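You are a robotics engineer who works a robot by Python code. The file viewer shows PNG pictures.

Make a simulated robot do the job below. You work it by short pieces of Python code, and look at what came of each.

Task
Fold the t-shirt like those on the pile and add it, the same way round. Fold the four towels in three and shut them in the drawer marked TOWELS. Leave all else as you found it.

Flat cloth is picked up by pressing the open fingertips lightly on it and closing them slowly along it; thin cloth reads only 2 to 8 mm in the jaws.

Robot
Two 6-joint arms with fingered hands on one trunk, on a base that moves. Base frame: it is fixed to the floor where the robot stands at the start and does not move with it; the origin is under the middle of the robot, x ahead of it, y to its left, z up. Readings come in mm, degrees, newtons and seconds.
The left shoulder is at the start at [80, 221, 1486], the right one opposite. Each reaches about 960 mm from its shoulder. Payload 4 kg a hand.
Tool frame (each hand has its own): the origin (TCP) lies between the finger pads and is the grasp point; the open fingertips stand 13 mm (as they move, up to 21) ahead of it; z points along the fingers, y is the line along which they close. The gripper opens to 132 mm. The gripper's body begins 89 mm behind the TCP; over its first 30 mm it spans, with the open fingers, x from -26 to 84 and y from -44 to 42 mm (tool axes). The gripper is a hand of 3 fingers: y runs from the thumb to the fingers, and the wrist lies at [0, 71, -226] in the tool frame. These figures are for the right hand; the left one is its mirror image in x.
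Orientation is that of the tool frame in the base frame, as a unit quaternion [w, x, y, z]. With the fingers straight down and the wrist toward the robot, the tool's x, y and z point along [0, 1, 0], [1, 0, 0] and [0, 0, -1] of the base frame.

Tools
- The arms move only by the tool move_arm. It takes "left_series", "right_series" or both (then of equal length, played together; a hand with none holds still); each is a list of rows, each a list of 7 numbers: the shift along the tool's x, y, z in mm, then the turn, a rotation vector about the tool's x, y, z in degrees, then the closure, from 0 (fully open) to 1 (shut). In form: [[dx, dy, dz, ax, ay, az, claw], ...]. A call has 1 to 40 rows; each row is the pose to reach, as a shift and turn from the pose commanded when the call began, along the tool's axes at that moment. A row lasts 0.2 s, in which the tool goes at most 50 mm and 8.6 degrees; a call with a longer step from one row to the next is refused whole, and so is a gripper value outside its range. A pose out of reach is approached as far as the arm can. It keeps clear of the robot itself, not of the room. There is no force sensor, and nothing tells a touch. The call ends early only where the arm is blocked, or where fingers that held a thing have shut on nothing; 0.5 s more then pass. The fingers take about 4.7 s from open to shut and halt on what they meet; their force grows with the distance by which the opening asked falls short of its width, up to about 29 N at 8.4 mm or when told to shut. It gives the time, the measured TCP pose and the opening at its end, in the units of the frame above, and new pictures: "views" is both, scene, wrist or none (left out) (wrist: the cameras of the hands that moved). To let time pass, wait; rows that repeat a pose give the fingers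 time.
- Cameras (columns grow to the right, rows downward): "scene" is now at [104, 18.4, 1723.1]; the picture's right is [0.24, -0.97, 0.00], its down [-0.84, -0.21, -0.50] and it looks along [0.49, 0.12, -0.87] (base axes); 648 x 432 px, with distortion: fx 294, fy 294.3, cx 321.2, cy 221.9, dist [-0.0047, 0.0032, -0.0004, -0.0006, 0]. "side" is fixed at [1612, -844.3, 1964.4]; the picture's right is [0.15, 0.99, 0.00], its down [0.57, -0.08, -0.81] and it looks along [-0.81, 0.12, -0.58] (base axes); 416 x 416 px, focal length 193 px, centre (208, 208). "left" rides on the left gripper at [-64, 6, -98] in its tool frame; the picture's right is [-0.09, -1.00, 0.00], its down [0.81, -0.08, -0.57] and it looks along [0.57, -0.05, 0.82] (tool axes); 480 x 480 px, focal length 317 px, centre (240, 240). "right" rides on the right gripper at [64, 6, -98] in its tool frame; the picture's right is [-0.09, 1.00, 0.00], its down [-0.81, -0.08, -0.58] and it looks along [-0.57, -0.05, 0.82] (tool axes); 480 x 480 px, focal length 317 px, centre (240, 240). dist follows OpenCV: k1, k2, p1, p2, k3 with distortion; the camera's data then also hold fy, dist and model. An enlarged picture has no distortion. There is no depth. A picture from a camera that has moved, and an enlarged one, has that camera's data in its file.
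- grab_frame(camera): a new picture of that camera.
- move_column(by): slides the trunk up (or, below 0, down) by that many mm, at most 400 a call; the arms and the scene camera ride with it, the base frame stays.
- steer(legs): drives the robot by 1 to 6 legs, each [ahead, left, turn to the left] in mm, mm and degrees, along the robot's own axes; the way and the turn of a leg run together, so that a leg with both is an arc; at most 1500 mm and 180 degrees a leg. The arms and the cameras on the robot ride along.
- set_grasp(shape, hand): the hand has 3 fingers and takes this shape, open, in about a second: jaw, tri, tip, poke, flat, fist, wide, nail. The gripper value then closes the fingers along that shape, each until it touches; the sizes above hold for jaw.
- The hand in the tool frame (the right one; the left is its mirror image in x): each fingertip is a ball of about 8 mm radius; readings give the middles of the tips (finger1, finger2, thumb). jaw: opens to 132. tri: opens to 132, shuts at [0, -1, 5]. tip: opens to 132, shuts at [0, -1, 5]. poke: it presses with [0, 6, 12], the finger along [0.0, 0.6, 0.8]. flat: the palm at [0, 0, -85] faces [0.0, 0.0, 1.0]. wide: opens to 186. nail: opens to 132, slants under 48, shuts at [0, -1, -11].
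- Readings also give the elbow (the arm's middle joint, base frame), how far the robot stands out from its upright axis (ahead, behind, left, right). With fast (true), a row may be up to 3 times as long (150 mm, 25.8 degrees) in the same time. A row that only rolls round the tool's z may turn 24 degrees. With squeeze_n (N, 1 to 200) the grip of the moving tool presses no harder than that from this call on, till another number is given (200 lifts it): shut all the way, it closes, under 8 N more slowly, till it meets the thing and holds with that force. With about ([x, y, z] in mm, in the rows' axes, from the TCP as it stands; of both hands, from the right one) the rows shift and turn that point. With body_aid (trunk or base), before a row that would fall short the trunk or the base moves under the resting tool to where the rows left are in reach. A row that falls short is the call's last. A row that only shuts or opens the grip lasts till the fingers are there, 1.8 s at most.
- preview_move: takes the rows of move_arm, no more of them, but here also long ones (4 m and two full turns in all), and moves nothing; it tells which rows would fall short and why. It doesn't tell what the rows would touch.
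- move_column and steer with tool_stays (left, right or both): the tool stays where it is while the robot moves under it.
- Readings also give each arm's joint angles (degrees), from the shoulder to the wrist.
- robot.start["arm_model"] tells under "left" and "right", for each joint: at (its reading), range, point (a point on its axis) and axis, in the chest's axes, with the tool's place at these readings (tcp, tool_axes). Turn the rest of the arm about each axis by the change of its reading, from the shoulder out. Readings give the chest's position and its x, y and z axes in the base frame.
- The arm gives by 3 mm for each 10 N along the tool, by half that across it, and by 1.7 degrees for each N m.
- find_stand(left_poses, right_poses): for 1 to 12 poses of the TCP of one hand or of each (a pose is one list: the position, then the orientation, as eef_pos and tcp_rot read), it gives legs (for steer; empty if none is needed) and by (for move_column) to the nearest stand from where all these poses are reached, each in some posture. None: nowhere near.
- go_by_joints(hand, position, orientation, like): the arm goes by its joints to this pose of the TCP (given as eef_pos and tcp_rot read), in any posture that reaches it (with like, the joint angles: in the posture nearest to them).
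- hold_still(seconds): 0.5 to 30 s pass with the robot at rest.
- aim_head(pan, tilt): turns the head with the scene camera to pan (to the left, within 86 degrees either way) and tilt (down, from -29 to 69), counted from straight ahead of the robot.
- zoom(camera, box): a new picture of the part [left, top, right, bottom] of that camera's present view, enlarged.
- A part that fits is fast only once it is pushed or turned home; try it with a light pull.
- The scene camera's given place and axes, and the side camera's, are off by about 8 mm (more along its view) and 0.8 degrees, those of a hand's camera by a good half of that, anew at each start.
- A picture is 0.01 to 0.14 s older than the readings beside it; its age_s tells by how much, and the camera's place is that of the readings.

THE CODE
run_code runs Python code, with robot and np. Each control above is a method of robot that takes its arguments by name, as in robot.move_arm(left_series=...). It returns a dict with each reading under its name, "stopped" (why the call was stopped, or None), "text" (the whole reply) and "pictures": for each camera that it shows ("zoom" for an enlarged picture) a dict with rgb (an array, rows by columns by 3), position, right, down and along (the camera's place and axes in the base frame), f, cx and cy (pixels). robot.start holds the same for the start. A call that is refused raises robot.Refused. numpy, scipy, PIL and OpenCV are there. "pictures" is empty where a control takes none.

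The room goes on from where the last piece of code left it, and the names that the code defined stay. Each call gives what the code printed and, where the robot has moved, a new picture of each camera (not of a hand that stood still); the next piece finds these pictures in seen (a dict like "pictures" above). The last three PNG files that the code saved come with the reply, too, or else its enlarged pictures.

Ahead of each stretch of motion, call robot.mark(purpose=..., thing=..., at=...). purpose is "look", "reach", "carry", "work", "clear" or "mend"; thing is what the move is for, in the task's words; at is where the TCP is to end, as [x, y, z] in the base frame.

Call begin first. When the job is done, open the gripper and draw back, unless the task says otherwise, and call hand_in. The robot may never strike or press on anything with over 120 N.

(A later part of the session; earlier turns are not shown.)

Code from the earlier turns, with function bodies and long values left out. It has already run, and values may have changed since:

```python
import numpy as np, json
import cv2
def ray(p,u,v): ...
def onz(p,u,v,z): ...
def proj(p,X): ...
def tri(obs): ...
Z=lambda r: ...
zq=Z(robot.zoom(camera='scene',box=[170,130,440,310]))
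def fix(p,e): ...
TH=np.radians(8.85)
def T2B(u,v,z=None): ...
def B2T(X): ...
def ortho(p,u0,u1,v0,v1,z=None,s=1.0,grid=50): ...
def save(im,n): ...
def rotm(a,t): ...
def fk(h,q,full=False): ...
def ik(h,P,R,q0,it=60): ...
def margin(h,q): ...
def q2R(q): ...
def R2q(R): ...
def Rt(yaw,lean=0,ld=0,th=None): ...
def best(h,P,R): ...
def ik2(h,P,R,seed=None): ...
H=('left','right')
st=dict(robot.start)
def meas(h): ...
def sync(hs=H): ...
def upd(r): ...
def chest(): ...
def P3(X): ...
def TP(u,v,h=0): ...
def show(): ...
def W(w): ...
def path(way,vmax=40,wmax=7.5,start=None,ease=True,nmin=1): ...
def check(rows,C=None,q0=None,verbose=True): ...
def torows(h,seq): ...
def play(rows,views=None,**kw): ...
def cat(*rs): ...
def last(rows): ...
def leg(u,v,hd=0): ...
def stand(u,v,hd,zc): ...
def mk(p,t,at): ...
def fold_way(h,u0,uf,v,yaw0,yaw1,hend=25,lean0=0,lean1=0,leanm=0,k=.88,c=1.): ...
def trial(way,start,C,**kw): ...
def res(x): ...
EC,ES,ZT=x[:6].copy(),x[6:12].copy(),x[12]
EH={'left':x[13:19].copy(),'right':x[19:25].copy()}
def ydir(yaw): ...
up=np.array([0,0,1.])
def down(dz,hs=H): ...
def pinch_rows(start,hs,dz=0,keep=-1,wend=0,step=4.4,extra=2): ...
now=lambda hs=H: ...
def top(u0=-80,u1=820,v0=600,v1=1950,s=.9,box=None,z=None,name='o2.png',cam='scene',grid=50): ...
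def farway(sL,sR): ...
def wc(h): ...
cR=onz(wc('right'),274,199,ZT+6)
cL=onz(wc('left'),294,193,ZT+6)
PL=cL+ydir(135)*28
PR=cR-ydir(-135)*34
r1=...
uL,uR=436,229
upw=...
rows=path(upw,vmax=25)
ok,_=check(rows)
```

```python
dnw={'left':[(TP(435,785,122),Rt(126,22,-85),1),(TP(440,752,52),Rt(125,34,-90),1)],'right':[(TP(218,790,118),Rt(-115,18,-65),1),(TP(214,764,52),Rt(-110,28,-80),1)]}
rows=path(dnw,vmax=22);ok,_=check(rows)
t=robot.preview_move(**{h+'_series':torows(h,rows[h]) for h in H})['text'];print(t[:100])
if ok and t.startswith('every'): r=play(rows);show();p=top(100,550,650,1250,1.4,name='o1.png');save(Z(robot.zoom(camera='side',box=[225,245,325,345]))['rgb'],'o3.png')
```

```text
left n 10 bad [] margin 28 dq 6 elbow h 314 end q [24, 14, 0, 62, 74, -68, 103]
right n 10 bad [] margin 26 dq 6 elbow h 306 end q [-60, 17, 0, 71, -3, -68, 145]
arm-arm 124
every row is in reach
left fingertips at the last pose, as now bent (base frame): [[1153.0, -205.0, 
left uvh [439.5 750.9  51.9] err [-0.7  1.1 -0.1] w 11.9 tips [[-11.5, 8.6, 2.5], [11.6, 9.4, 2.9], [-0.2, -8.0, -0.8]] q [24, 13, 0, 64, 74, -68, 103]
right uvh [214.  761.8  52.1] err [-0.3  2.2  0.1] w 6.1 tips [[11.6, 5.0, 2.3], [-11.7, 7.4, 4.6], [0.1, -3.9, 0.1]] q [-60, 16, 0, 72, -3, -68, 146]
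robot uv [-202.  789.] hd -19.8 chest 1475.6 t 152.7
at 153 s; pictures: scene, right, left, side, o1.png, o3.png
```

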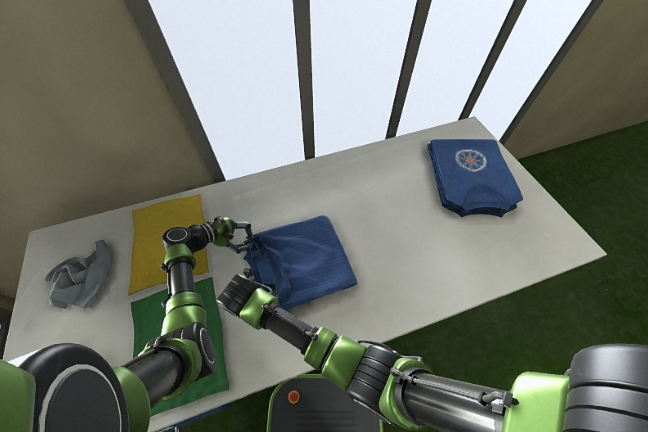

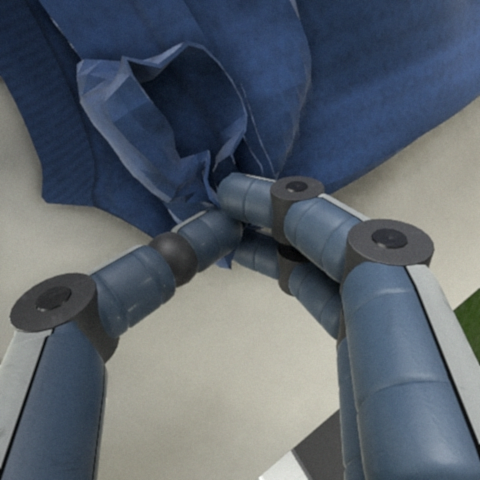

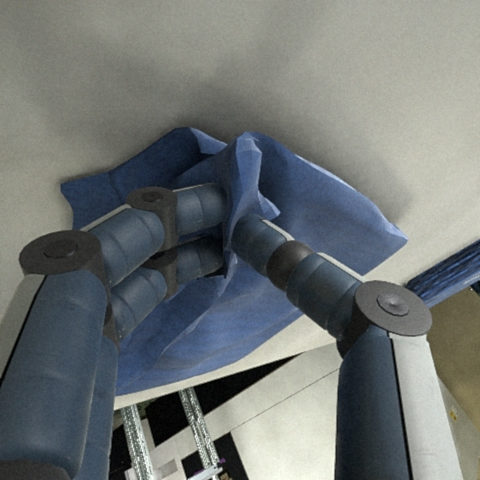

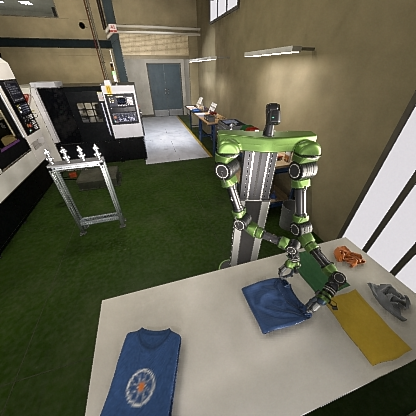

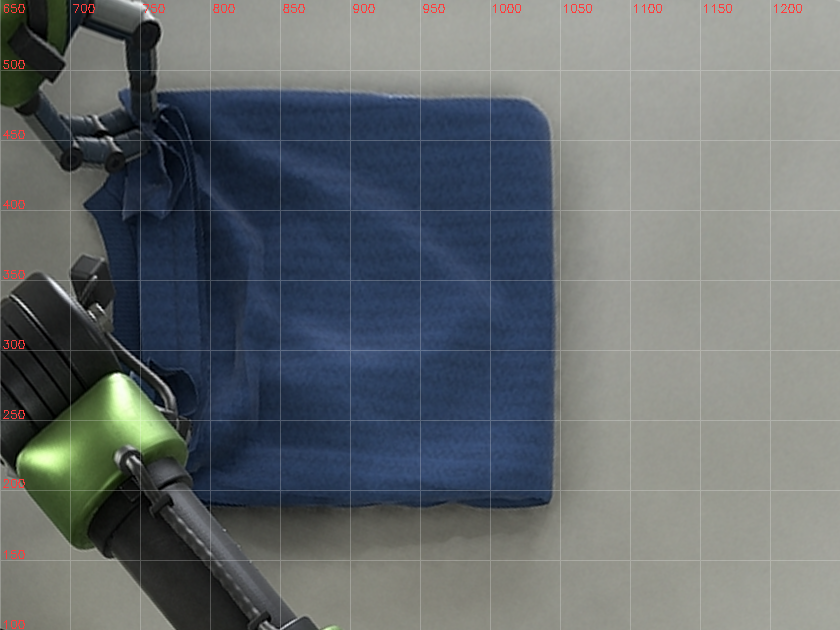

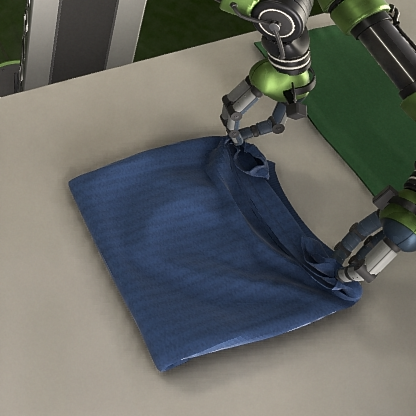

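```python
rows=path({'left':[(TP(447,746,50),Rt(118,42,-90),1)],'right':[(TP(206,756,48),Rt(-105,30,-85),1)]},vmax=10);ok,_=check(rows)
play(rows)
mk('clear','t-shirt',TP(440,680,110))
r1=path({'left':[(TP(445,741,50),Rt(115,32,-90),W(30))],'right':[(TP(207,751,48),Rt(-105,24,-85),W(30))]},ease=False,nmin=6)
r2=path({'left':[(TP(440,712,42),Rt(112,16,-90),W(30)),(TP(438,685,40),Rt(112,10,-90),W(30)),(TP(438,668,60),Rt(112,8,-90),W(30)),(TP(438,680,135),Rt(115,10,-60),W(30))],
         'right':[(TP(210,720,42),Rt(-105,12,-85),W(30)),(TP(212,692,40),Rt(-105,6,-85),W(30)),(TP(212,675,60),Rt(-105,4,-85),W(30)),(TP(212,700,135),Rt(-105,6,-30),W(30))]},vmax=18,start=last(r1))
rows=cat(r1,r2);ok,_=check(rows)
t=robot.preview_move(**{h+'_series':torows(h,rows[h]) for h in H})['text'];print(t[:100])
if ok and t.startswith('every'): r=play(rows);show();p=top(100,550,650,1250,1.4,name='o1.png');save(Z(robot.zoom(camera='side',box=[225,245,325,345]))['rgb'],'o3.png')
```

```text
left n 4 bad [] margin 39 dq 6 elbow h 326 end q [27, 21, 0, 47, 84, -76, 88]
right n 4 bad [] margin 28 dq 2 elbow h 330 end q [-60, 19, 0, 67, -1, -71, 142]
arm-arm 126
left n 18 bad [] margin 34 dq 7 elbow h 314 end q [23, 9, 0, 92, 46, -81, 112]
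right n 18 bad [] margin 31 dq 5 elbow h 321 end q [-55, 13, 0, 90, 21, -70, 137]
arm-arm 127
every row is in reach
left fingertips at the last pose, as now bent (base frame): [[1142.0, -131.0, 
left uvh [437.  678.9 134. ] err [-1.2  0.9 -1. ] w 31.0 tips [[-12.0, 22.9, 4.8], [11.7, 23.2, 5.6], [0.3, -23.6, 4.0]] q [24, 9, 0, 93, 46, -81, 112]
right uvh [211.4 698.4 135. ] err [-0.9  1.5 -0. ] w 29.2 tips [[12.4, 23.2, 5.0], [-12.5, 23.6, 5.2], [0.4, -23.7, 3.9]] q [-56, 13, 0, 91, 20, -70, 138]
robot uv [-202.  789.] hd -19.8 chest 1475.6 t 158.7
at 159 s; pictures: scene, right, left, side, o1.png, o3.png
```

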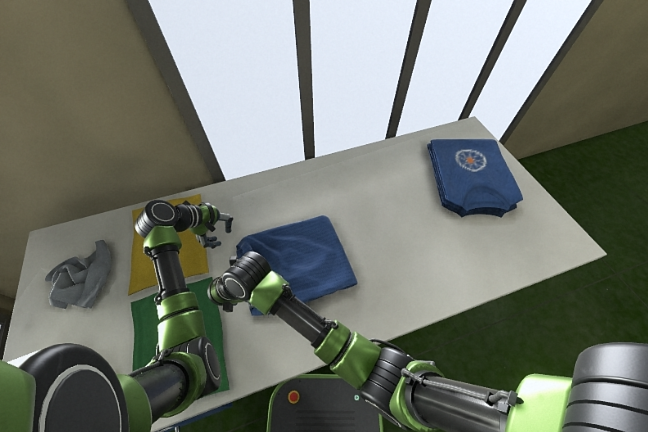

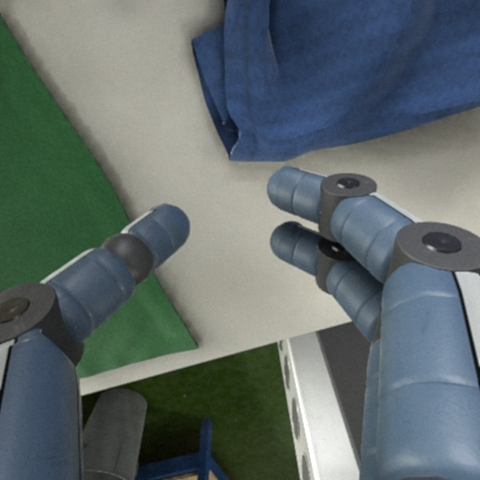

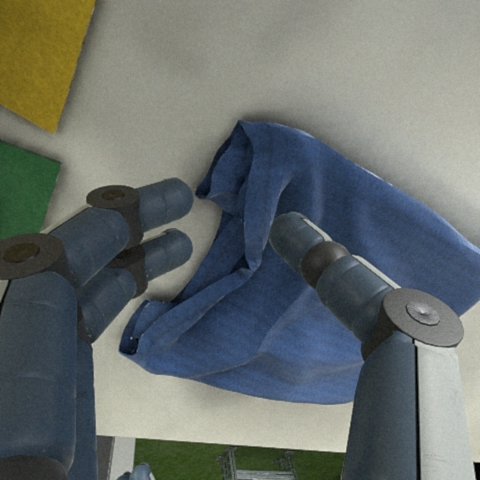

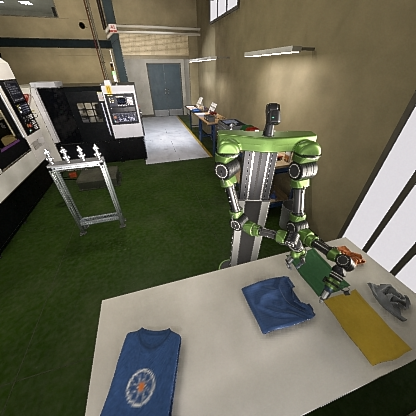

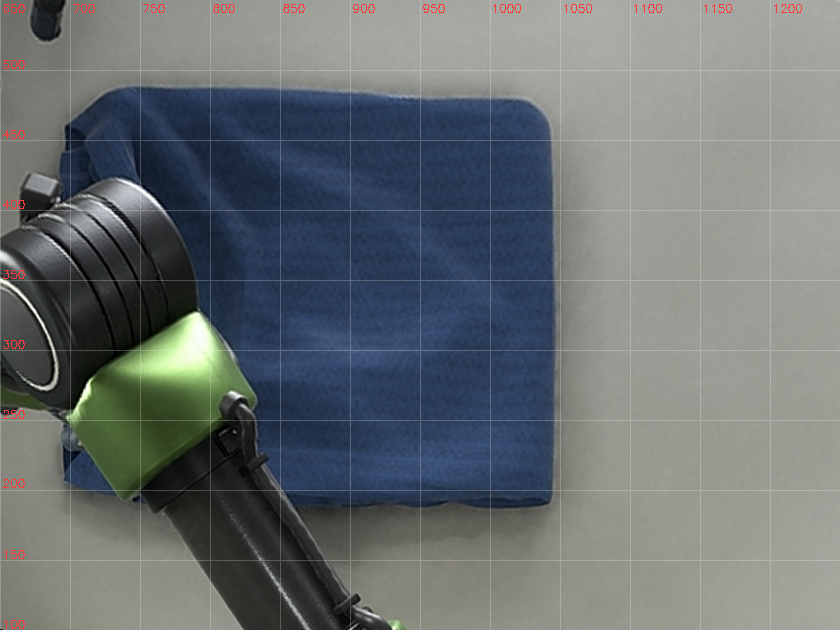

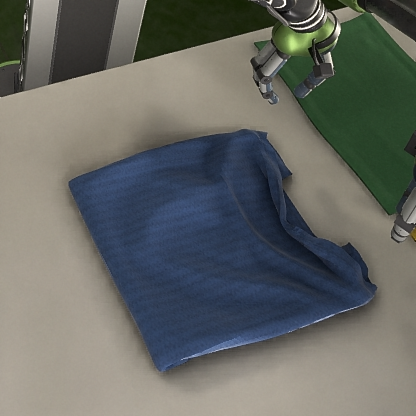

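```python
f1=fix(Z(robot.zoom(camera='left',box=[100,100,380,380])),EH['left']);f2=fix(Z(robot.zoom(camera='side',box=[270,270,320,320])),ES);f3=wc('right')
save(np.concatenate([ortho(f1,180,480,670,850,z=ZT+40,s=2.5,grid=25),ortho(f2,180,480,670,850,z=ZT+40,s=2.5,grid=25)],1),'o1.png')
save(np.clip(f1['rgb']*1.3,0,255).astype(np.uint8),'o2.png');save(np.clip(f2['rgb']*1.5,0,255).astype(np.uint8),'o3.png')
```

```text
at 159 s; pictures: o1.png, o2.png, o3.png
```

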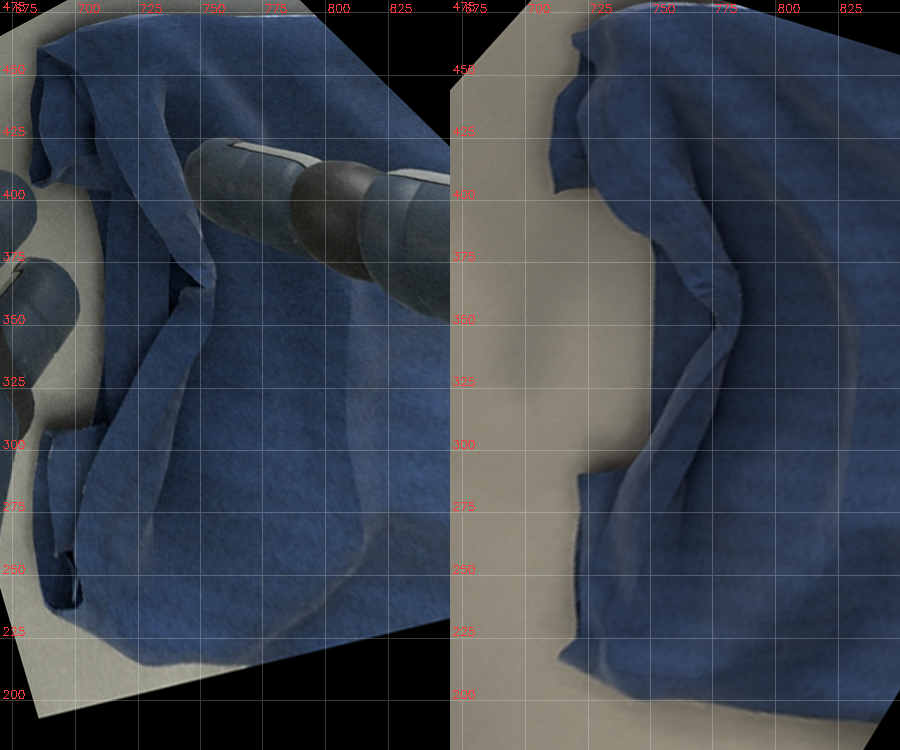

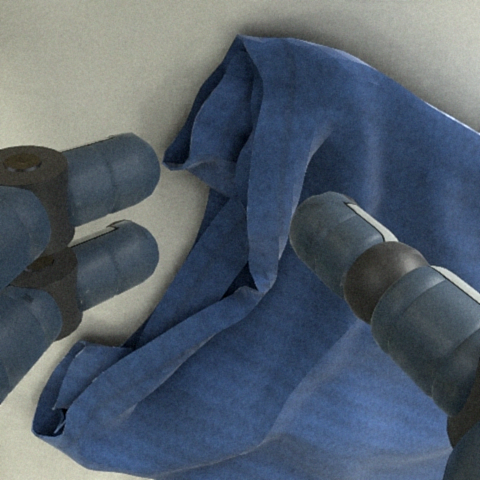

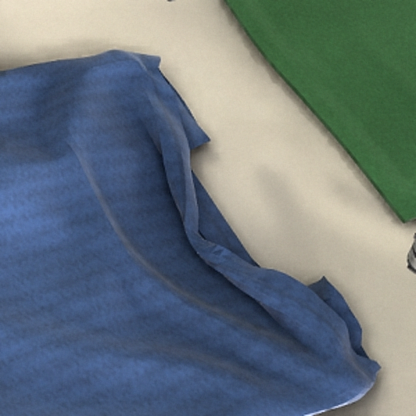

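```python
X,e=tri([(f1,262,292),(f2,200,243)]);print(P3(X).round(0),e)
X2,e=tri([(f1,274,270),(f2,196,262)]);print(P3(X2).round(0),e)
Rh=Rt(98,8,98);off=Rh@np.array([0,-43,4.])
r1=path({'left':[(TP(*a)-off,Rh,W(70)) for a in [(350,786,75),(348,788,24)]],'right':[(TP(205,900,150),Rt(-110,6),W(30)),(TP(200,1000,150),Rt(-110,6),W(30))]},vmax=35)
r2=path({'left':[(TP(*a)-off,Rh,W(70)) for a in [(348,762,26),(348,735,33),(348,705,29),(348,690,45),(360,700,110)]]},vmax=15,start=last(r1))
r2['right']=[r1['right'][-1]]*len(r2['left'])
rows=cat(r1,r2);ok,_=check(rows)
t=robot.preview_move(**{h+'_series':torows(h,rows[h]) for h in H})['text'];print(t[:100])
```

```text
[350. 768.  19.] [1.3, 1.3]
[358. 773.   8.] [2.0, 2.0]
left n 27 bad [] margin 18 dq 3 elbow h 304 end q [18, 3, 0, 101, 32, -97, 106]
right n 27 bad [] margin 24 dq 5 elbow h 302 end q [-13, -3, 0, 111, 40, -91, 108]
arm-arm 134
every row is in reach
left fingertips at the last pose, as now bent (base frame): [[1055.0, -110.0,
at 159 s; pictures: scene, side
```

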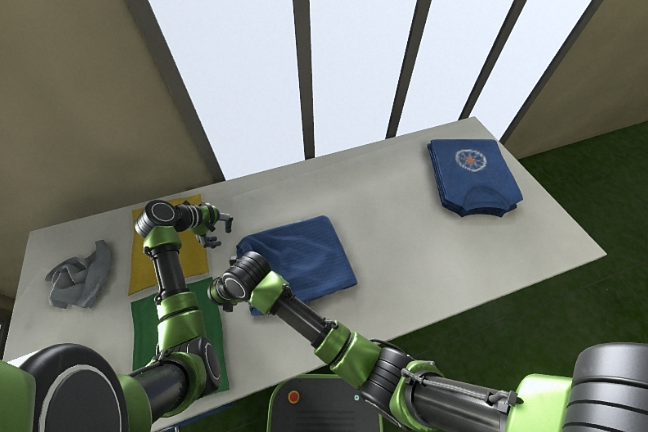

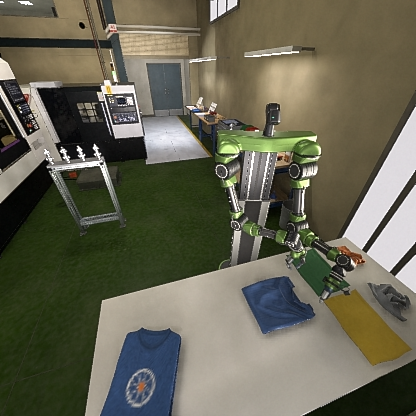

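```python
def pair(u,v,h,F,lean,half=90,tw=(0,0),c=1.,base=-180):
    C=TP(u,v,h);l=ydir(F+90)
    return {'left':(C+l*half,Rt(F+base+tw[0],lean,F),c),'right':(C-l*half,Rt(F+base+tw[1],lean,F),c)}
def ways(*ps): return {h:[p_[h] for p_ in ps] for h in H}
def ik2(h,P,R,seed=None):
    sd=[seed] if seed is not None else []
    y=R[:,1];s=1 if y[1]<0 else -1
    s*= 1
    for a in ([0,30,0,70,30,-90,90],[0,0,0,110,10,-70,140],[0,30,0,70,-30,-90,-90],[0,0,0,110,-10,-70,-140],[0,30,0,70,0,-90,0]):
        sd.append(np.array(a,float))
    out=[]
    for q0 in sd:
        q,e=ik(h,P,R,q0,50);out.append((e+(0 if q[5]<0 else .6),q))
        if out[-1][0]<.5:break
    e,q=min(out,key=lambda a:a[0]);return q,e
print('pick+lift');trial(ways(pair(330,1000,120,90,18),pair(330,930,270,90,32),pair(330,900,330,90,38)),pair(330,1022,25,90,10),stand(-160,1300,35,1475))
print('hang A');trial(ways(pair(300,1050,445,50,45),pair(270,1200,445,35,45)),pair(330,900,443,90,38),stand(-160,1300,35,1588))
Fp=-19;fd=np.array([np.cos(np.radians(Fp)),-np.sin(np.radians(Fp))]);E=np.array([272.5,1583])
def onp(s,h,lean,tw=(15,20)): return pair(*(E+fd*s),h,Fp,lean,tw=tw)
for sB in [(-120,1300,-25),(-90,1330,-25)]:
  print('lay',sB);trial(ways(onp(90,370,38),onp(200,280,25)),onp(-30,430,45),stand(*sB,1588))
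  trial(ways(onp(280,190,12),onp(335,90,-5)),onp(200,280,25),stand(*sB,1420))
```

```text
pick+lift
 start left [-42.  15.   0.  67. -49. -90. -79.] 0 elbow [ 175.  133. -353.]
 start right [ -3.  20.   0.  58.  48. -54. 107.] 0 elbow [ 242. -212. -338.]
left n 11 bad [] margin 13 dq 5 elbow h 321 end q [-37, 17, 0, 103, -81, -98, -118]
right n 11 bad [] margin 43 dq 6 elbow h 330 end q [-7, 25, 0, 90, 58, -60, 129]
arm-arm 111
hang A
 start left [ -37.   17.    0.  103.  -81.  -98. -118.] 0 elbow [ 191.  133. -348.]
 start right [ -7.  25.   0.  90.  58. -60. 129.] 0 elbow [ 266. -200. -325.]
left n 12 bad [] margin 19 dq 5 elbow h 414 end q [-68, -5, 0, 126, -74, -74, -124]
right n 12 bad [(10, 12), (11, 19)] margin 0 dq 9 elbow h 414 end q [15, -40, 0, 147, 32, -28, 150]
arm-arm 133
lay (-120, 1300, -25)
 start left [ -60.   -8.    0.  126.  -78.  -81. -109.] 0 elbow [  70.  233. -376.]
 start right [  3. -31.   0. 143.  39. -36. 130.] 0 elbow [ -82. -213. -342.]
left n 9 bad [] margin 22 dq 8 elbow h 414 end q [-29, 17, 0, 81, -51, -56, -114]
right n 9 bad [] margin 6 dq 9 elbow h 414 end q [-3, 11, 0, 90, 25, -41, 144]
arm-arm 179
 start left [ -29.   24.    0.  100.  -42.  -74. -135.] 0 elbow [ 240.  131. -327.]
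 start right [ -3.  19.   0. 108.  17. -65. 155.] 0 elbow [ 233. -214. -343.]
left n 8 bad [(6, 36), (7, 50)] margin 16 dq 34 elbow h 299 end q [-17, 57, 0, 19, -24, -51, -132]
right n 8 bad [(6, 24), (7, 39)] margin 0 dq 32 elbow h 284 end q [-4, 65, 0, 2, 20, -36, 147]
arm-arm 179
lay (-90, 1330, -25)
 start left [ -66.  -13.    0.  130.  -81.  -86. -108.] 0 elbow [  59.  262. -374.]
 start right [ -2. -39.   0. 146.  35. -29. 133.] 0 elbow [-128. -230. -316.]
left n 9 bad [] margin 18 dq 7 elbow h 414 end q [-30, 11, 0, 90, -50, -58, -116]
right n 9 bad [] margin 2 dq 8 elbow h 414 end q [-5, 5, 0, 97, 21, -41, 148]
arm-arm 179
 start left [ -30.   18.    0.  109.  -42.  -76. -137.] 0 elbow [ 211.  144. -344.]
 start right [ -5.  14.   0. 116.  15. -67. 158.] 0 elbow [ 202. -211. -355.]
left n 8 bad [(7, 10)] margin 19 dq 23 elbow h 282 end q [-17, 55, 0, 21, -27, -51, -130]
right n 8 bad [(7, 3)] margin 13 dq 21 elbow h 271 end q [-5, 58, 0, 15, 20, -41, 149]
arm-arm 179
at 159 s; pictures: none, as the robot has not moved
```

```python
print('leg foot',P3(onz(fix(zq,EC),518,320,0)))
mk('reach','t-shirt',TP(330,1022,25))
r=upd(robot.steer(legs=[leg(-160,1300,35)]));sync();show()
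pg=pair(330,1022,85,90,10,c=W(36))
way={'left':[(TP(150,790,135),Rt(100,28,40),W(36)),(TP(200,880,130),Rt(25,36,25),W(36)),(TP(230,970,115),Rt(-45,26,25),W(36)),pg['left']],
     'right':[(TP(110,1010,140),Rt(-60,10,40),W(36)),(TP(300,1110,135),Rt(-75,10,60),W(36)),(TP(400,1070,115),Rt(-85,10,80),W(36)),pg['right']]}
rows=path(way,vmax=40,wmax=8);ok,_=check(rows)
t=robot.preview_move(**{h+'_series':torows(h,rows[h][:20]) for h in H})['text'];print(t[:200])
p=top(100,550,650,1250,1.4,name='o1.png')
```

```text
leg foot [ 111.616 1852.723 -797.301]
left uvh [114.  708.5 135.2] err [0. 0. 0.] w 31.0 tips [[-12.0, 22.9, 4.8], [11.7, 23.2, 5.6], [0.3, -23.6, 4.0]] q [24, 9, 0, 93, 46, -81, 112]
right uvh [  0.5 905.1 134.8] err [0. 0. 0.] w 29.2 tips [[12.4, 23.2, 5.0], [-12.5, 23.6, 5.2], [0.4, -23.7, 3.9]] q [-56, 12, 0, 91, 20, -70, 138]
robot uv [-160. 1296.] hd 34.9 chest 1475.6 t 162.2
left n 36 bad [] margin 5 dq 7 elbow h 305 end q [-43, 14, 0, 78, -50, -97, -86]
right n 36 bad [] margin 33 dq 5 elbow h 302 end q [-3, 18, 0, 72, 43, -62, 116]
arm-arm 111
every row is in reach
left fingertips at the last pose, as now bent (base frame): [[960.0, -382.0, 935.0], [947.0, -362.0, 936.0], [920.0, -391.0, 909.0]]
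right fingertips at the last pose, as now ben
at 162 s; pictures: scene, right, left, side, o1.png
```

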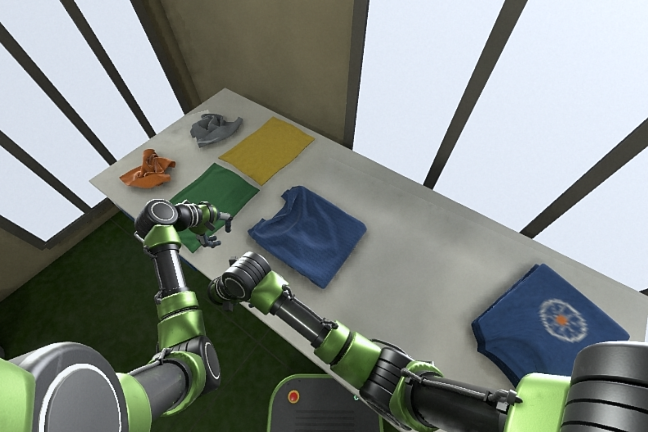

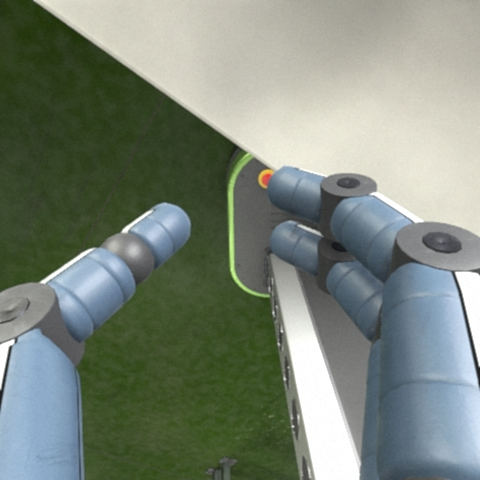

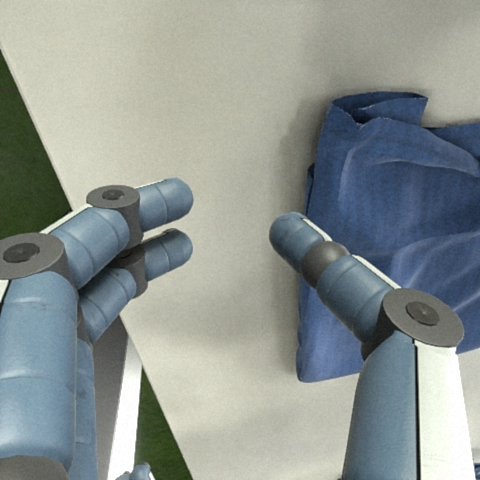

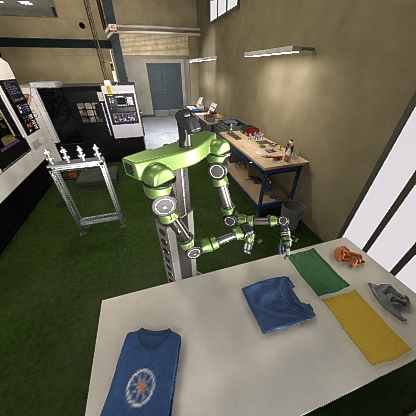

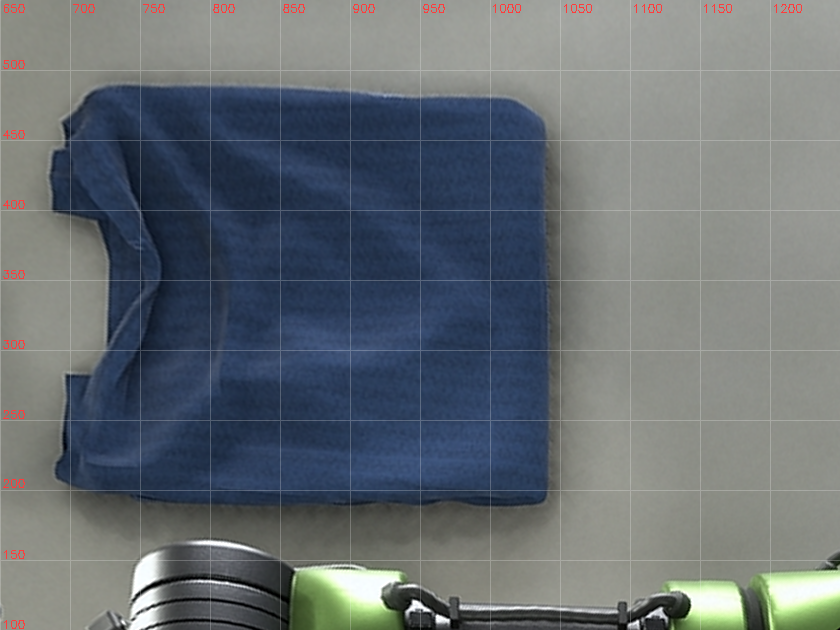

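```python
r=play(rows,views='wrist');show()
g1,g2=wc('left'),wc('right');g3=fix(Z(robot.zoom(camera='side',box=[232,270,302,340])),ES)
```

```text
left uvh [ 239.5 1021.2   84.5] err [-0.6  0.7 -0.5] w 35.6 tips [[-11.8, 26.0, 5.0], [11.9, 26.5, 4.8], [0.4, -27.3, 4.0]] q [-43, 13, 0, 79, -50, -97, -87]
right uvh [ 419.9 1021.3   85.2] err [-0.2  0.7  0.2] w 34.2 tips [[12.7, 25.4, 5.2], [-12.5, 24.8, 5.2], [-0.4, -27.1, 3.9]] q [-3, 17, 0, 73, 43, -62, 117]
robot uv [-160. 1296.] hd 34.9 chest 1475.6 t 171.4
at 171 s; pictures: scene, right, left, side, 225_zoom.png
```

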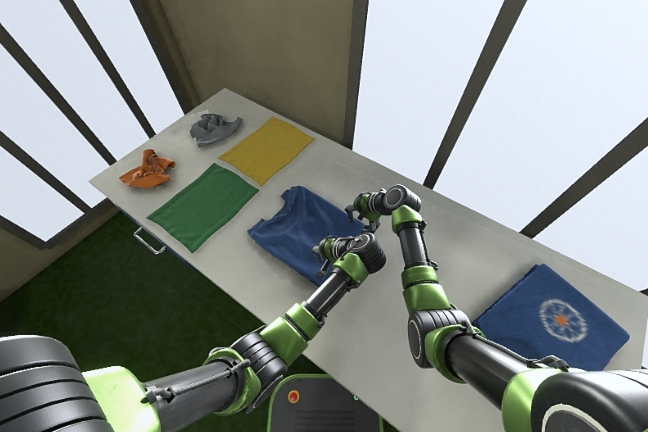

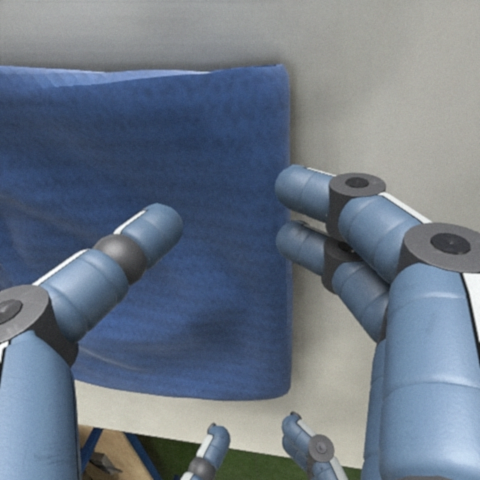

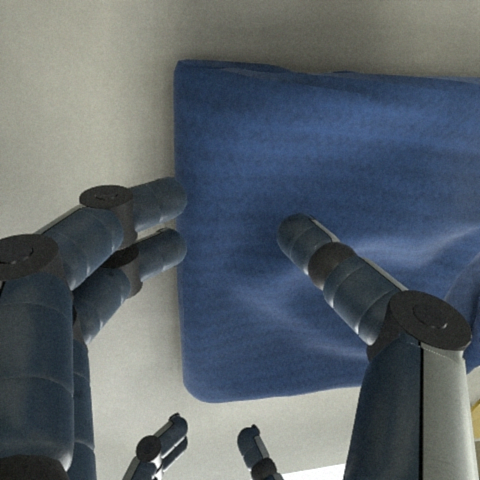

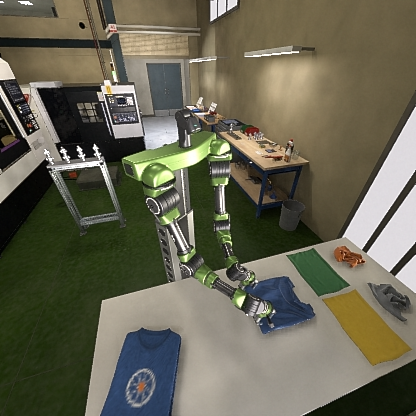

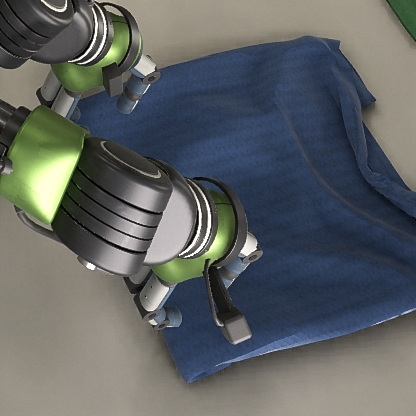

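```python
for z in (10,15,20,25,30,35):
    print(z,'far edge',P3(onz(g1,225,402,ZT+z)).round(0),P3(onz(g2,240,69,ZT+z)).round(0),'near edge',P3(onz(g1,225,63,ZT+z)).round(0),P3(onz(g2,240,399,ZT+z)).round(0),'nose',P3(onz(g1,175,150,ZT+z))[1].round(0),P3(onz(g2,290,140,ZT+z))[1].round(0))
for h in H:
    P,R=meas(h);print([P3(P+R@np.array(t)).round(0) for t in st[h+'_fingertips']])
```

```text
10 far edge [501. 999.  10.] [ 463. 1014.   10.] near edge [ 191. 1019.   10.] [150. 985.  10.] nose 1043.0 1038.0
15 far edge [ 492. 1000.   15.] [ 464. 1015.   15.] near edge [ 190. 1019.   15.] [160. 986.  15.] nose 1043.0 1039.0
20 far edge [ 482. 1002.   20.] [ 465. 1016.   20.] near edge [ 190. 1020.   20.] [170. 988.  20.] nose 1043.0 1039.0
25 far edge [ 472. 1003.   25.] [ 465. 1017.   25.] near edge [ 189. 1021.   25.] [179. 990.  25.] nose 1043.0 1039.0
30 far edge [ 463. 1004.   30.] [ 466. 1018.   30.] near edge [ 189. 1022.   30.] [189. 992.  30.] nose 1043.0 1039.0
35 far edge [ 453. 1006.   35.] [ 467. 1019.   35.] near edge [ 188. 1022.   35.] [199. 994.  35.] nose 1043.0 1040.0
[array([ 228., 1046.,   75.]), array([ 251., 1047.,   75.]), array([240., 994.,  85.])]
[array([ 433., 1045.,   76.]), array([ 407., 1045.,   76.]), array([420., 994.,  86.])]
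at 171 s; pictures: none, as the robot has not moved
```

```python
sync()
pg=pair(327,1023,23.5,90,10,half=92,c=W(36))
r=play(path(ways(pg),vmax=20));show()
mk('carry','t-shirt',TP(*(E+fd*335),85))
r=play(pinch_rows(now(),H,keep=.3,dz=-1));show()
```

```text
left uvh [ 235.5 1023.    23.9] err [0.5 0.1 0.4] w 36.0 tips [[-11.8, 26.0, 5.0], [11.9, 26.5, 4.8], [0.4, -27.3, 4.0]] q [-43, 14, 0, 67, -49, -90, -78]
right uvh [ 419.2 1023.4   23.1] err [ 0.3 -0.3 -0.4] w 34.6 tips [[12.7, 25.4, 5.2], [-12.4, 26.1, 3.7], [-0.4, -27.1, 3.9]] q [-3, 19, 0, 60, 48, -54, 107]
robot uv [-160. 1296.] hd 34.9 chest 1475.6 t 173.4
left uvh [ 235.9 1027.2   23.5] err [0.8 0.6 1. ] w 13.0 tips [[-11.5, 9.3, 2.5], [12.2, 10.3, 2.7], [0.1, -8.9, 0.6]] q [-44, 14, 0, 67, -49, -91, -78]
right uvh [ 419.5 1027.5   23.3] err [0.5 0.3 0.8] w 12.6 tips [[11.8, 9.0, 3.6], [-11.8, 10.0, 2.8], [-0.5, -9.0, 1.4]] q [-2, 19, 0, 60, 48, -55, 107]
robot uv [-160. 1296.] hd 34.9 chest 1475.6 t 176.3
at 176 s; pictures: scene, right, left, side
```

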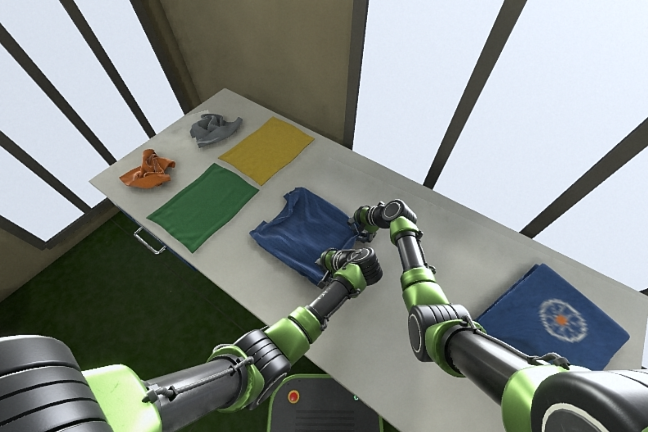

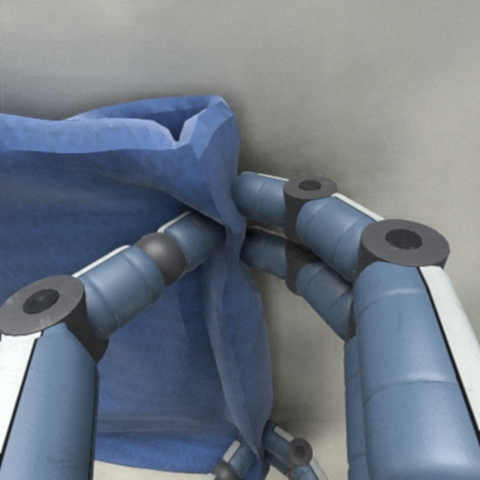

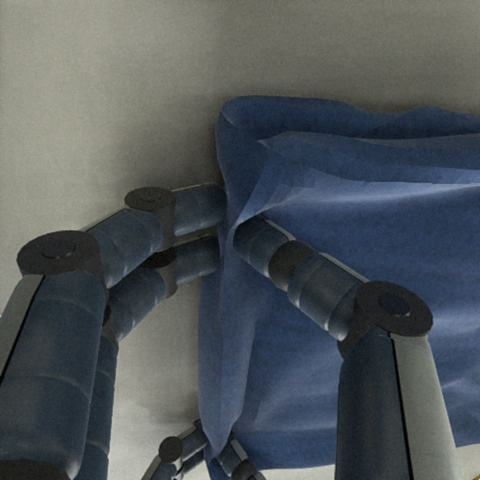

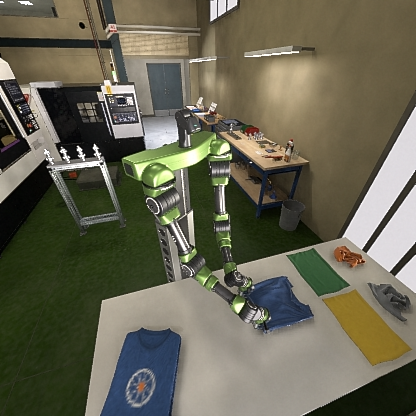

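```python
rows=path(ways(pair(327,1000,120,90,14,92),pair(327,935,250,90,26,92),pair(327,890,325,90,32,92)),vmax=25);ok,_=check(rows)
t=robot.preview_move(**{h+'_series':torows(h,rows[h]) for h in H})['text'];print(t[:100])
if ok and t.startswith('every'):
    r=play(rows);show();print(st['trunk travel left (down, up)'])
    r=upd(robot.move_column(by=min(110,st['trunk travel left (down, up)'][1]-1)));sync();show()
    robot.zoom(camera='side',box=[215,205,335,345]);robot.zoom(camera='scene',box=[200,130,440,330])
```

```text
left n 16 bad [] margin 13 dq 4 elbow h 320 end q [-35, 17, 0, 105, -74, -99, -120]
right n 16 bad [] margin 39 dq 4 elbow h 333 end q [-8, 27, 0, 88, 51, -63, 133]
arm-arm 114
every row is in reach
left fingertips at the last pose, as now bent (base frame): [[958.0, -394.0, 1
left uvh [235.2 890.4 325.4] err [ 0.3 -0.4  0.4] w 11.5 tips [[-11.9, 9.5, 3.0], [11.6, 9.0, 2.9], [0.2, -7.4, 1.3]] q [-36, 17, 0, 105, -75, -100, -120]
right uvh [418.4 890.  324.3] err [-0.6 -0.1 -0.7] w 12.6 tips [[11.8, 9.0, 3.6], [-11.8, 9.1, 2.7], [-0.5, -9.0, 1.4]] q [-8, 27, 0, 90, 51, -64, 133]
robot uv [-160. 1296.] hd 34.9 chest 1475.6 t 180.3
[-728.0, 112.0]
left uvh [235.7 890.3 434.2] err [0. 0. 0.] w 11.5 tips [[-11.9, 9.5, 3.0], [11.6, 9.0, 2.9], [0.2, -7.4, 1.3]] q [-36, 17, 0, 105, -75, -100, -120]
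right uvh [418.9 889.5 433.8] err [0. 0. 0.] w 12.6 tips [[11.8, 9.0, 3.6], [-11.8, 9.1, 2.7], [-0.5, -9.0, 1.4]] q [-8, 27, 0, 90, 51, -64, 133]
robot uv [-160. 1296.] hd 34.9 chest 1585.3 t 182.4
at 182 s; pictures: scene, right, left, side, 233_zoom.png, 234_zoom.png
```

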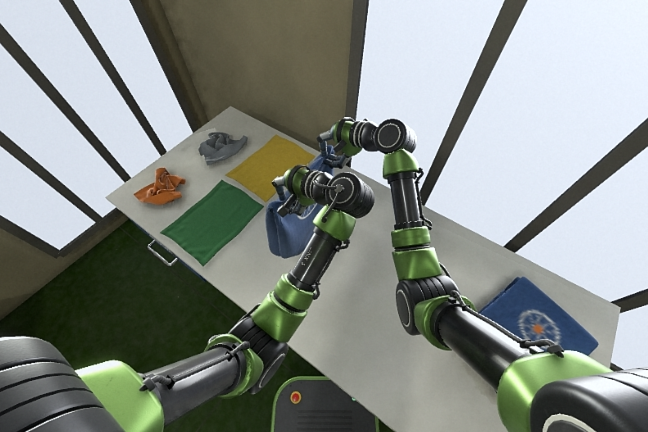

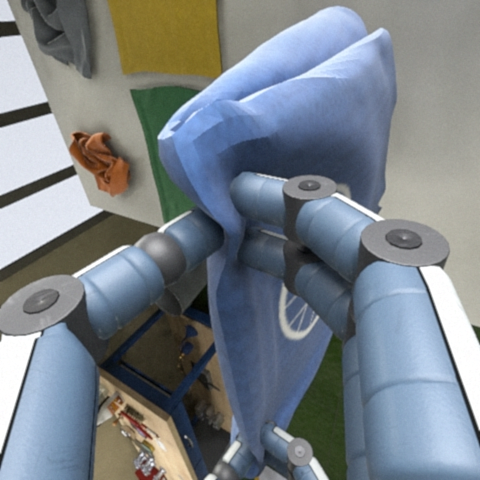

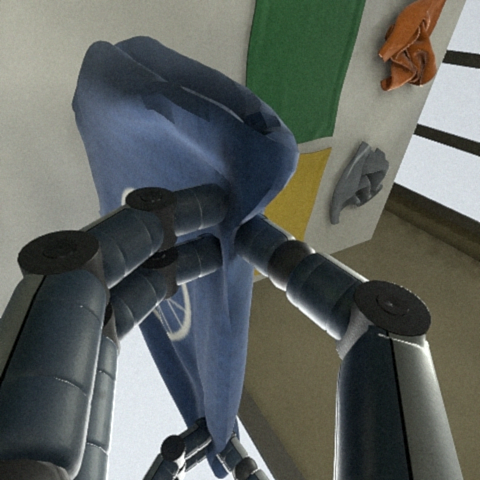

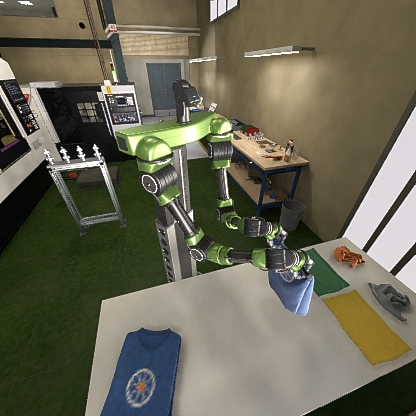

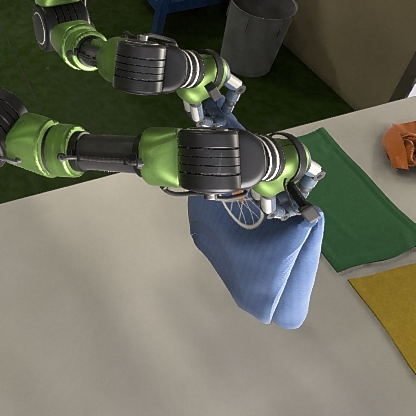

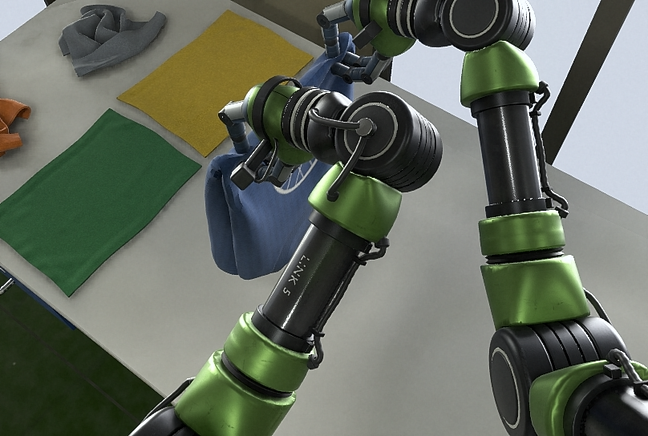

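```python
g1,g2=wc('left'),wc('right');g3=fix(Z(robot.zoom(camera='side',box=[215,205,335,345])),ES);g4=fix(Z(robot.zoom(camera='scene',box=[200,130,440,330])),EC)
for o in [[(g2,345,8),(g3,295,328)],[(g2,385,30),(g3,267,322)],[(g1,95,42),(g4,245,279)],[(g1,140,38),(g4,222,272)],[(g1,75,100),(g3,190,232)]]:
    X,e=tri(o);print(P3(X).round(0),e)
im=g3['rgb'].copy()
for uu in (190,465):
  for vv in (880,):
    pts=proj(g3,[TP(uu,vv,hh) for hh in range(0,450,50)])
    for q in pts: cv2.circle(im,tuple(int(a) for a in q),2,(255,0,0),-1)
save(cv2.resize(im,None,fx=2,fy=2),'o1.png')
im=g4['rgb'].copy()
for uu in (190,465):
    for q in proj(g4,[TP(uu,880,hh) for hh in range(0,450,50)]): cv2.circle(im,tuple(int(a) for a in q),2,(255,0,0),-1)
save(im,'o2.png')
```

```text
[480. 832. 123.] [2.1, 2.1]
[458. 873. 126.] [2.5, 2.5]
[203. 866. 111.] [0.7, 0.7]
[201. 810.  75.] [3.7, 3.7]
[256. 898. 111.] [4.1, 4.1]
at 183 s; pictures: o1.png, o2.png
```

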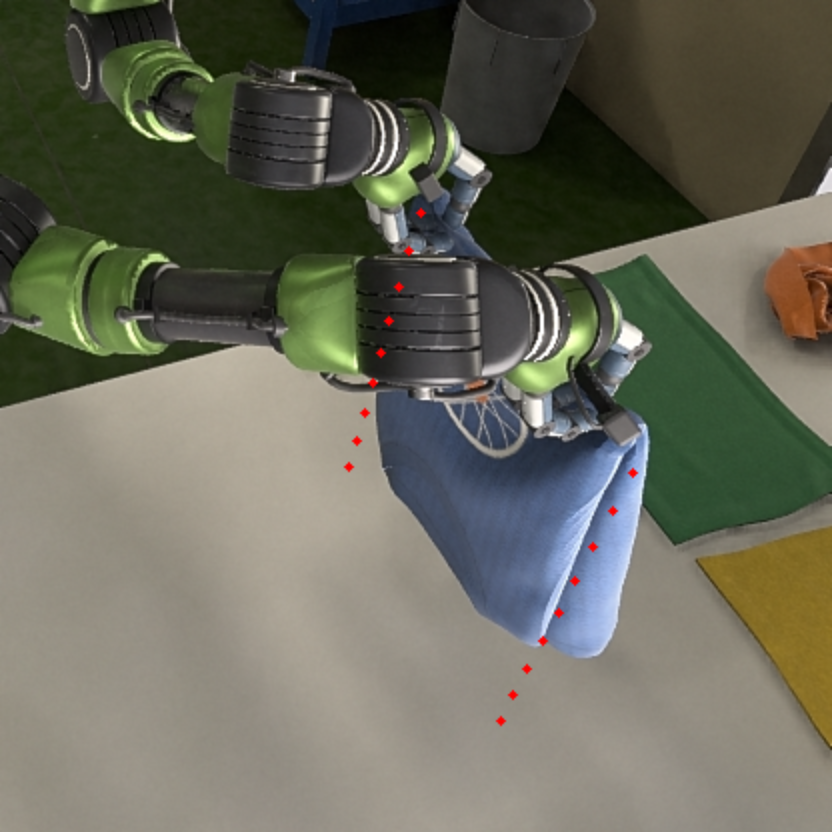

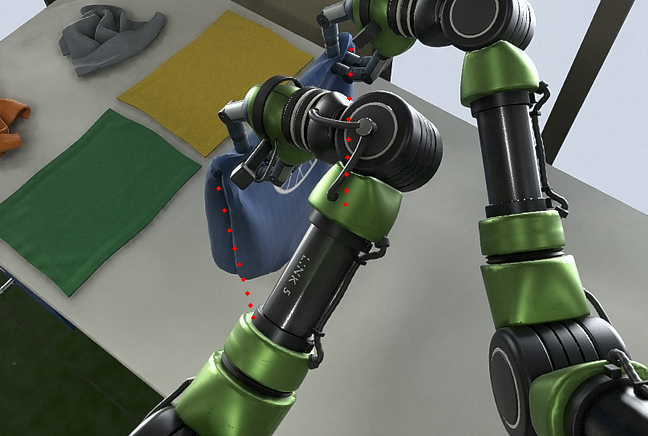

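```python
x_,y_,a_=st['robot x, y, heading'];ru,rv=B2T([x_,y_]);hdg=a_-np.degrees(TH)
def rel(ah,lf):
    a=np.radians(hdg);return ru+ah*np.cos(a)-lf*np.sin(a),rv-ah*np.sin(a)-lf*np.cos(a)
rows=path(ways(pair(*rel(560,0),436,hdg+30,36,92,tw=(2,8)),pair(*rel(500,-70),436,hdg+6,38,92,tw=(5,15))),vmax=25,wmax=5);ok,_=check(rows)
t=robot.preview_move(**{h+'_series':torows(h,rows[h]) for h in H})['text'];print(t[:100])
if ok and t.startswith('every'):
    r=play(rows);show()
    r=upd(robot.steer(legs=[leg(-255,1270,-25)]));sync();show()
    g3=fix(Z(robot.zoom(camera='side',box=[90,210,230,350])),ES);g4=fix(Z(robot.zoom(camera='scene',box=[240,130,450,330])),EC)
```

```text
left n 13 bad [] margin 17 dq 3 elbow h 411 end q [-46, -4, 0, 128, -59, -70, -130]
right n 13 bad [] margin 8 dq 6 elbow h 411 end q [-5, -16, 0, 139, 14, -47, 158]
arm-arm 138
every row is in reach
left fingertips at the last pose, as now bent (base frame): [[967.0, -489.0, 1
left uvh [228.4 997.6 437.2] err [-0.7 -0.6  1.2] w 11.5 tips [[-11.9, 9.5, 3.0], [11.6, 9.0, 2.9], [0.2, -7.4, 1.3]] q [-46, -4, 0, 128, -59, -70, -130]
right uvh [ 348.7 1136.3  437. ] err [-1.  -0.4  1. ] w 12.6 tips [[11.8, 9.0, 3.6], [-11.8, 9.1, 2.7], [-0.5, -9.0, 1.4]] q [-5, -16, 0, 139, 14, -47, 158]
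robot uv [-160. 1296.] hd 34.9 chest 1585.4 t 187.0
left uvh [ 196.4 1456.8  437.6] err [0. 0. 0.] w 11.2 tips [[-11.9, 9.5, 3.0], [11.6, 9.0, 2.9], [-0.2, -7.3, 1.7]] q [-46, -4, 0, 128, -59, -70, -130]
right uvh [ 137.3 1630.6  437.3] err [0. 0. 0.] w 12.2 tips [[11.8, 9.0, 3.6], [-11.8, 9.1, 2.7], [0.3, -8.2, 0.1]] q [-5, -16, 0, 139, 14, -47, 158]
robot uv [-257. 1273.] hd -25.0 chest 1585.4 t 189.9
at 190 s; pictures: scene, right, left, side, 243_zoom.png, 244_zoom.png
```

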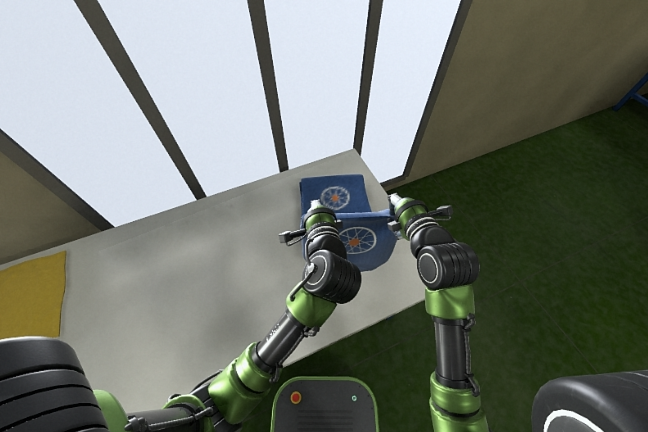

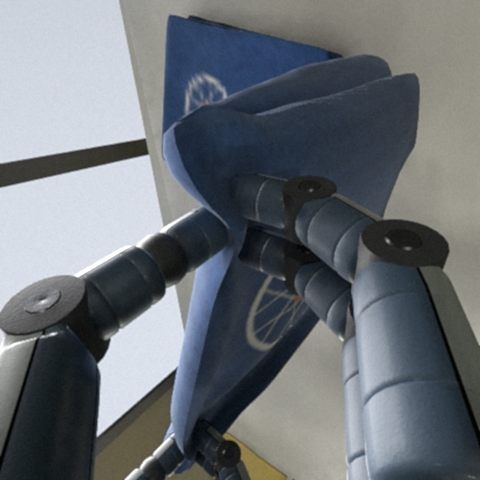

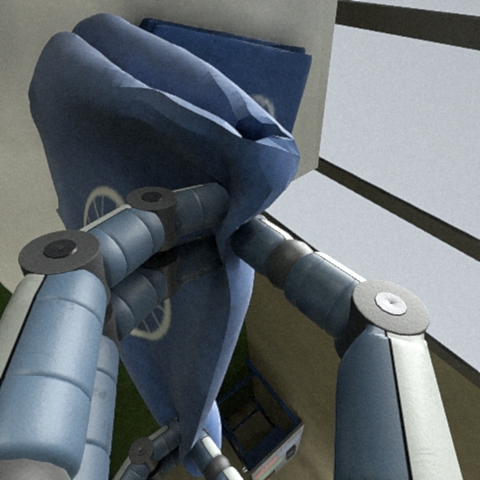

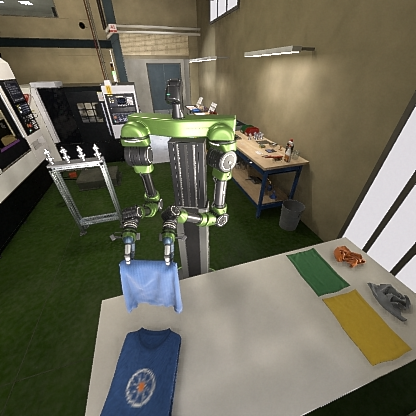

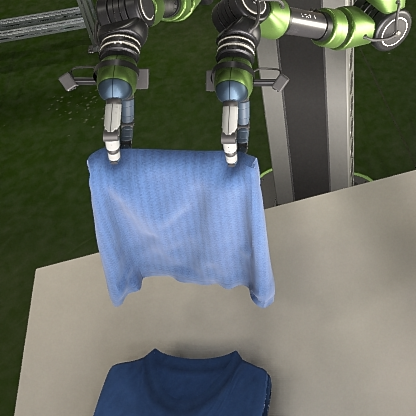

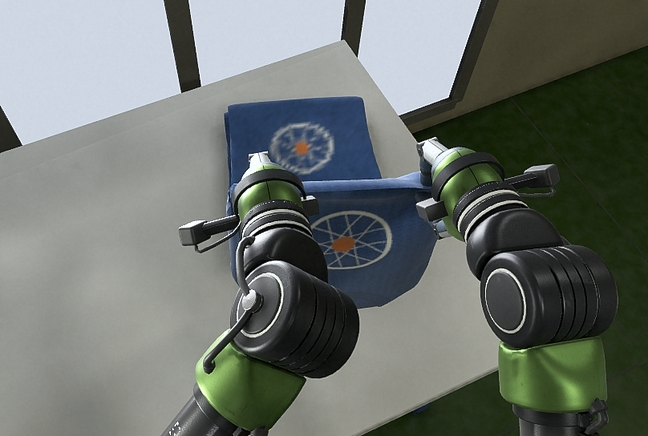

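```python
g5=fix(Z(robot.zoom(camera='side',box=[115,275,190,335])),ES);g6=fix(Z(robot.zoom(camera='scene',box=[320,215,410,285])),EC)
for a in [(228,106),(363,97)]: print('pile far',P3(onz(g4,*a,ZT+51)).round(0))
for a in [(116,307),(262,307),(145,277),(225,287)]:
    o,d=ray(g3,*a);print(a,[ (P3(o+d*(ZT+hh-o[2])/d[2]).round(0).tolist()) for hh in (80,110,140)])
for a in [(380,306),(418,280)]:
    o,d=ray(g4,*a);print('sc',a,[ (P3(o+d*(ZT+hh-o[2])/d[2]).round(0).tolist()) for hh in (80,110,140)])
g2=wc('right');g1=wc('left')
for o in [[(g2,415,75),(g4,418,280)],[(g2,380,58),(g3,116,307)],[(g1,88,15),(g3,262,307)]]:
    X,e=tri(o);print(P3(X).round(0),e)
```

```text
pile far [ 650. 1571.   51.]
pile far [ 559. 1826.   51.]
(116, 307) [[174.0, 1714.0, 80.0], [192.0, 1706.0, 110.0], [209.0, 1699.0, 140.0]]
(262, 307) [[254.0, 1457.0, 80.0], [269.0, 1456.0, 110.0], [284.0, 1456.0, 140.0]]
(145, 277) [[132.0, 1662.0, 80.0], [150.0, 1656.0, 110.0], [169.0, 1650.0, 140.0]]
(225, 287) [[197.0, 1517.0, 80.0], [213.0, 1515.0, 110.0], [230.0, 1513.0, 140.0]]
sc (380, 306) [[144.0, 1627.0, 80.0], [135.0, 1617.0, 110.0], [126.0, 1607.0, 140.0]]
sc (418, 280) [[158.0, 1705.0, 80.0], [149.0, 1692.0, 110.0], [139.0, 1680.0, 140.0]]
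[ 141. 1681.  137.] [0.7, 0.7]
[ 186. 1706.  101.] [2.7, 2.7]
[ 263. 1446.   93.] [10.3, 10.3]
at 192 s; pictures: 246_zoom.png, 247_zoom.png
```

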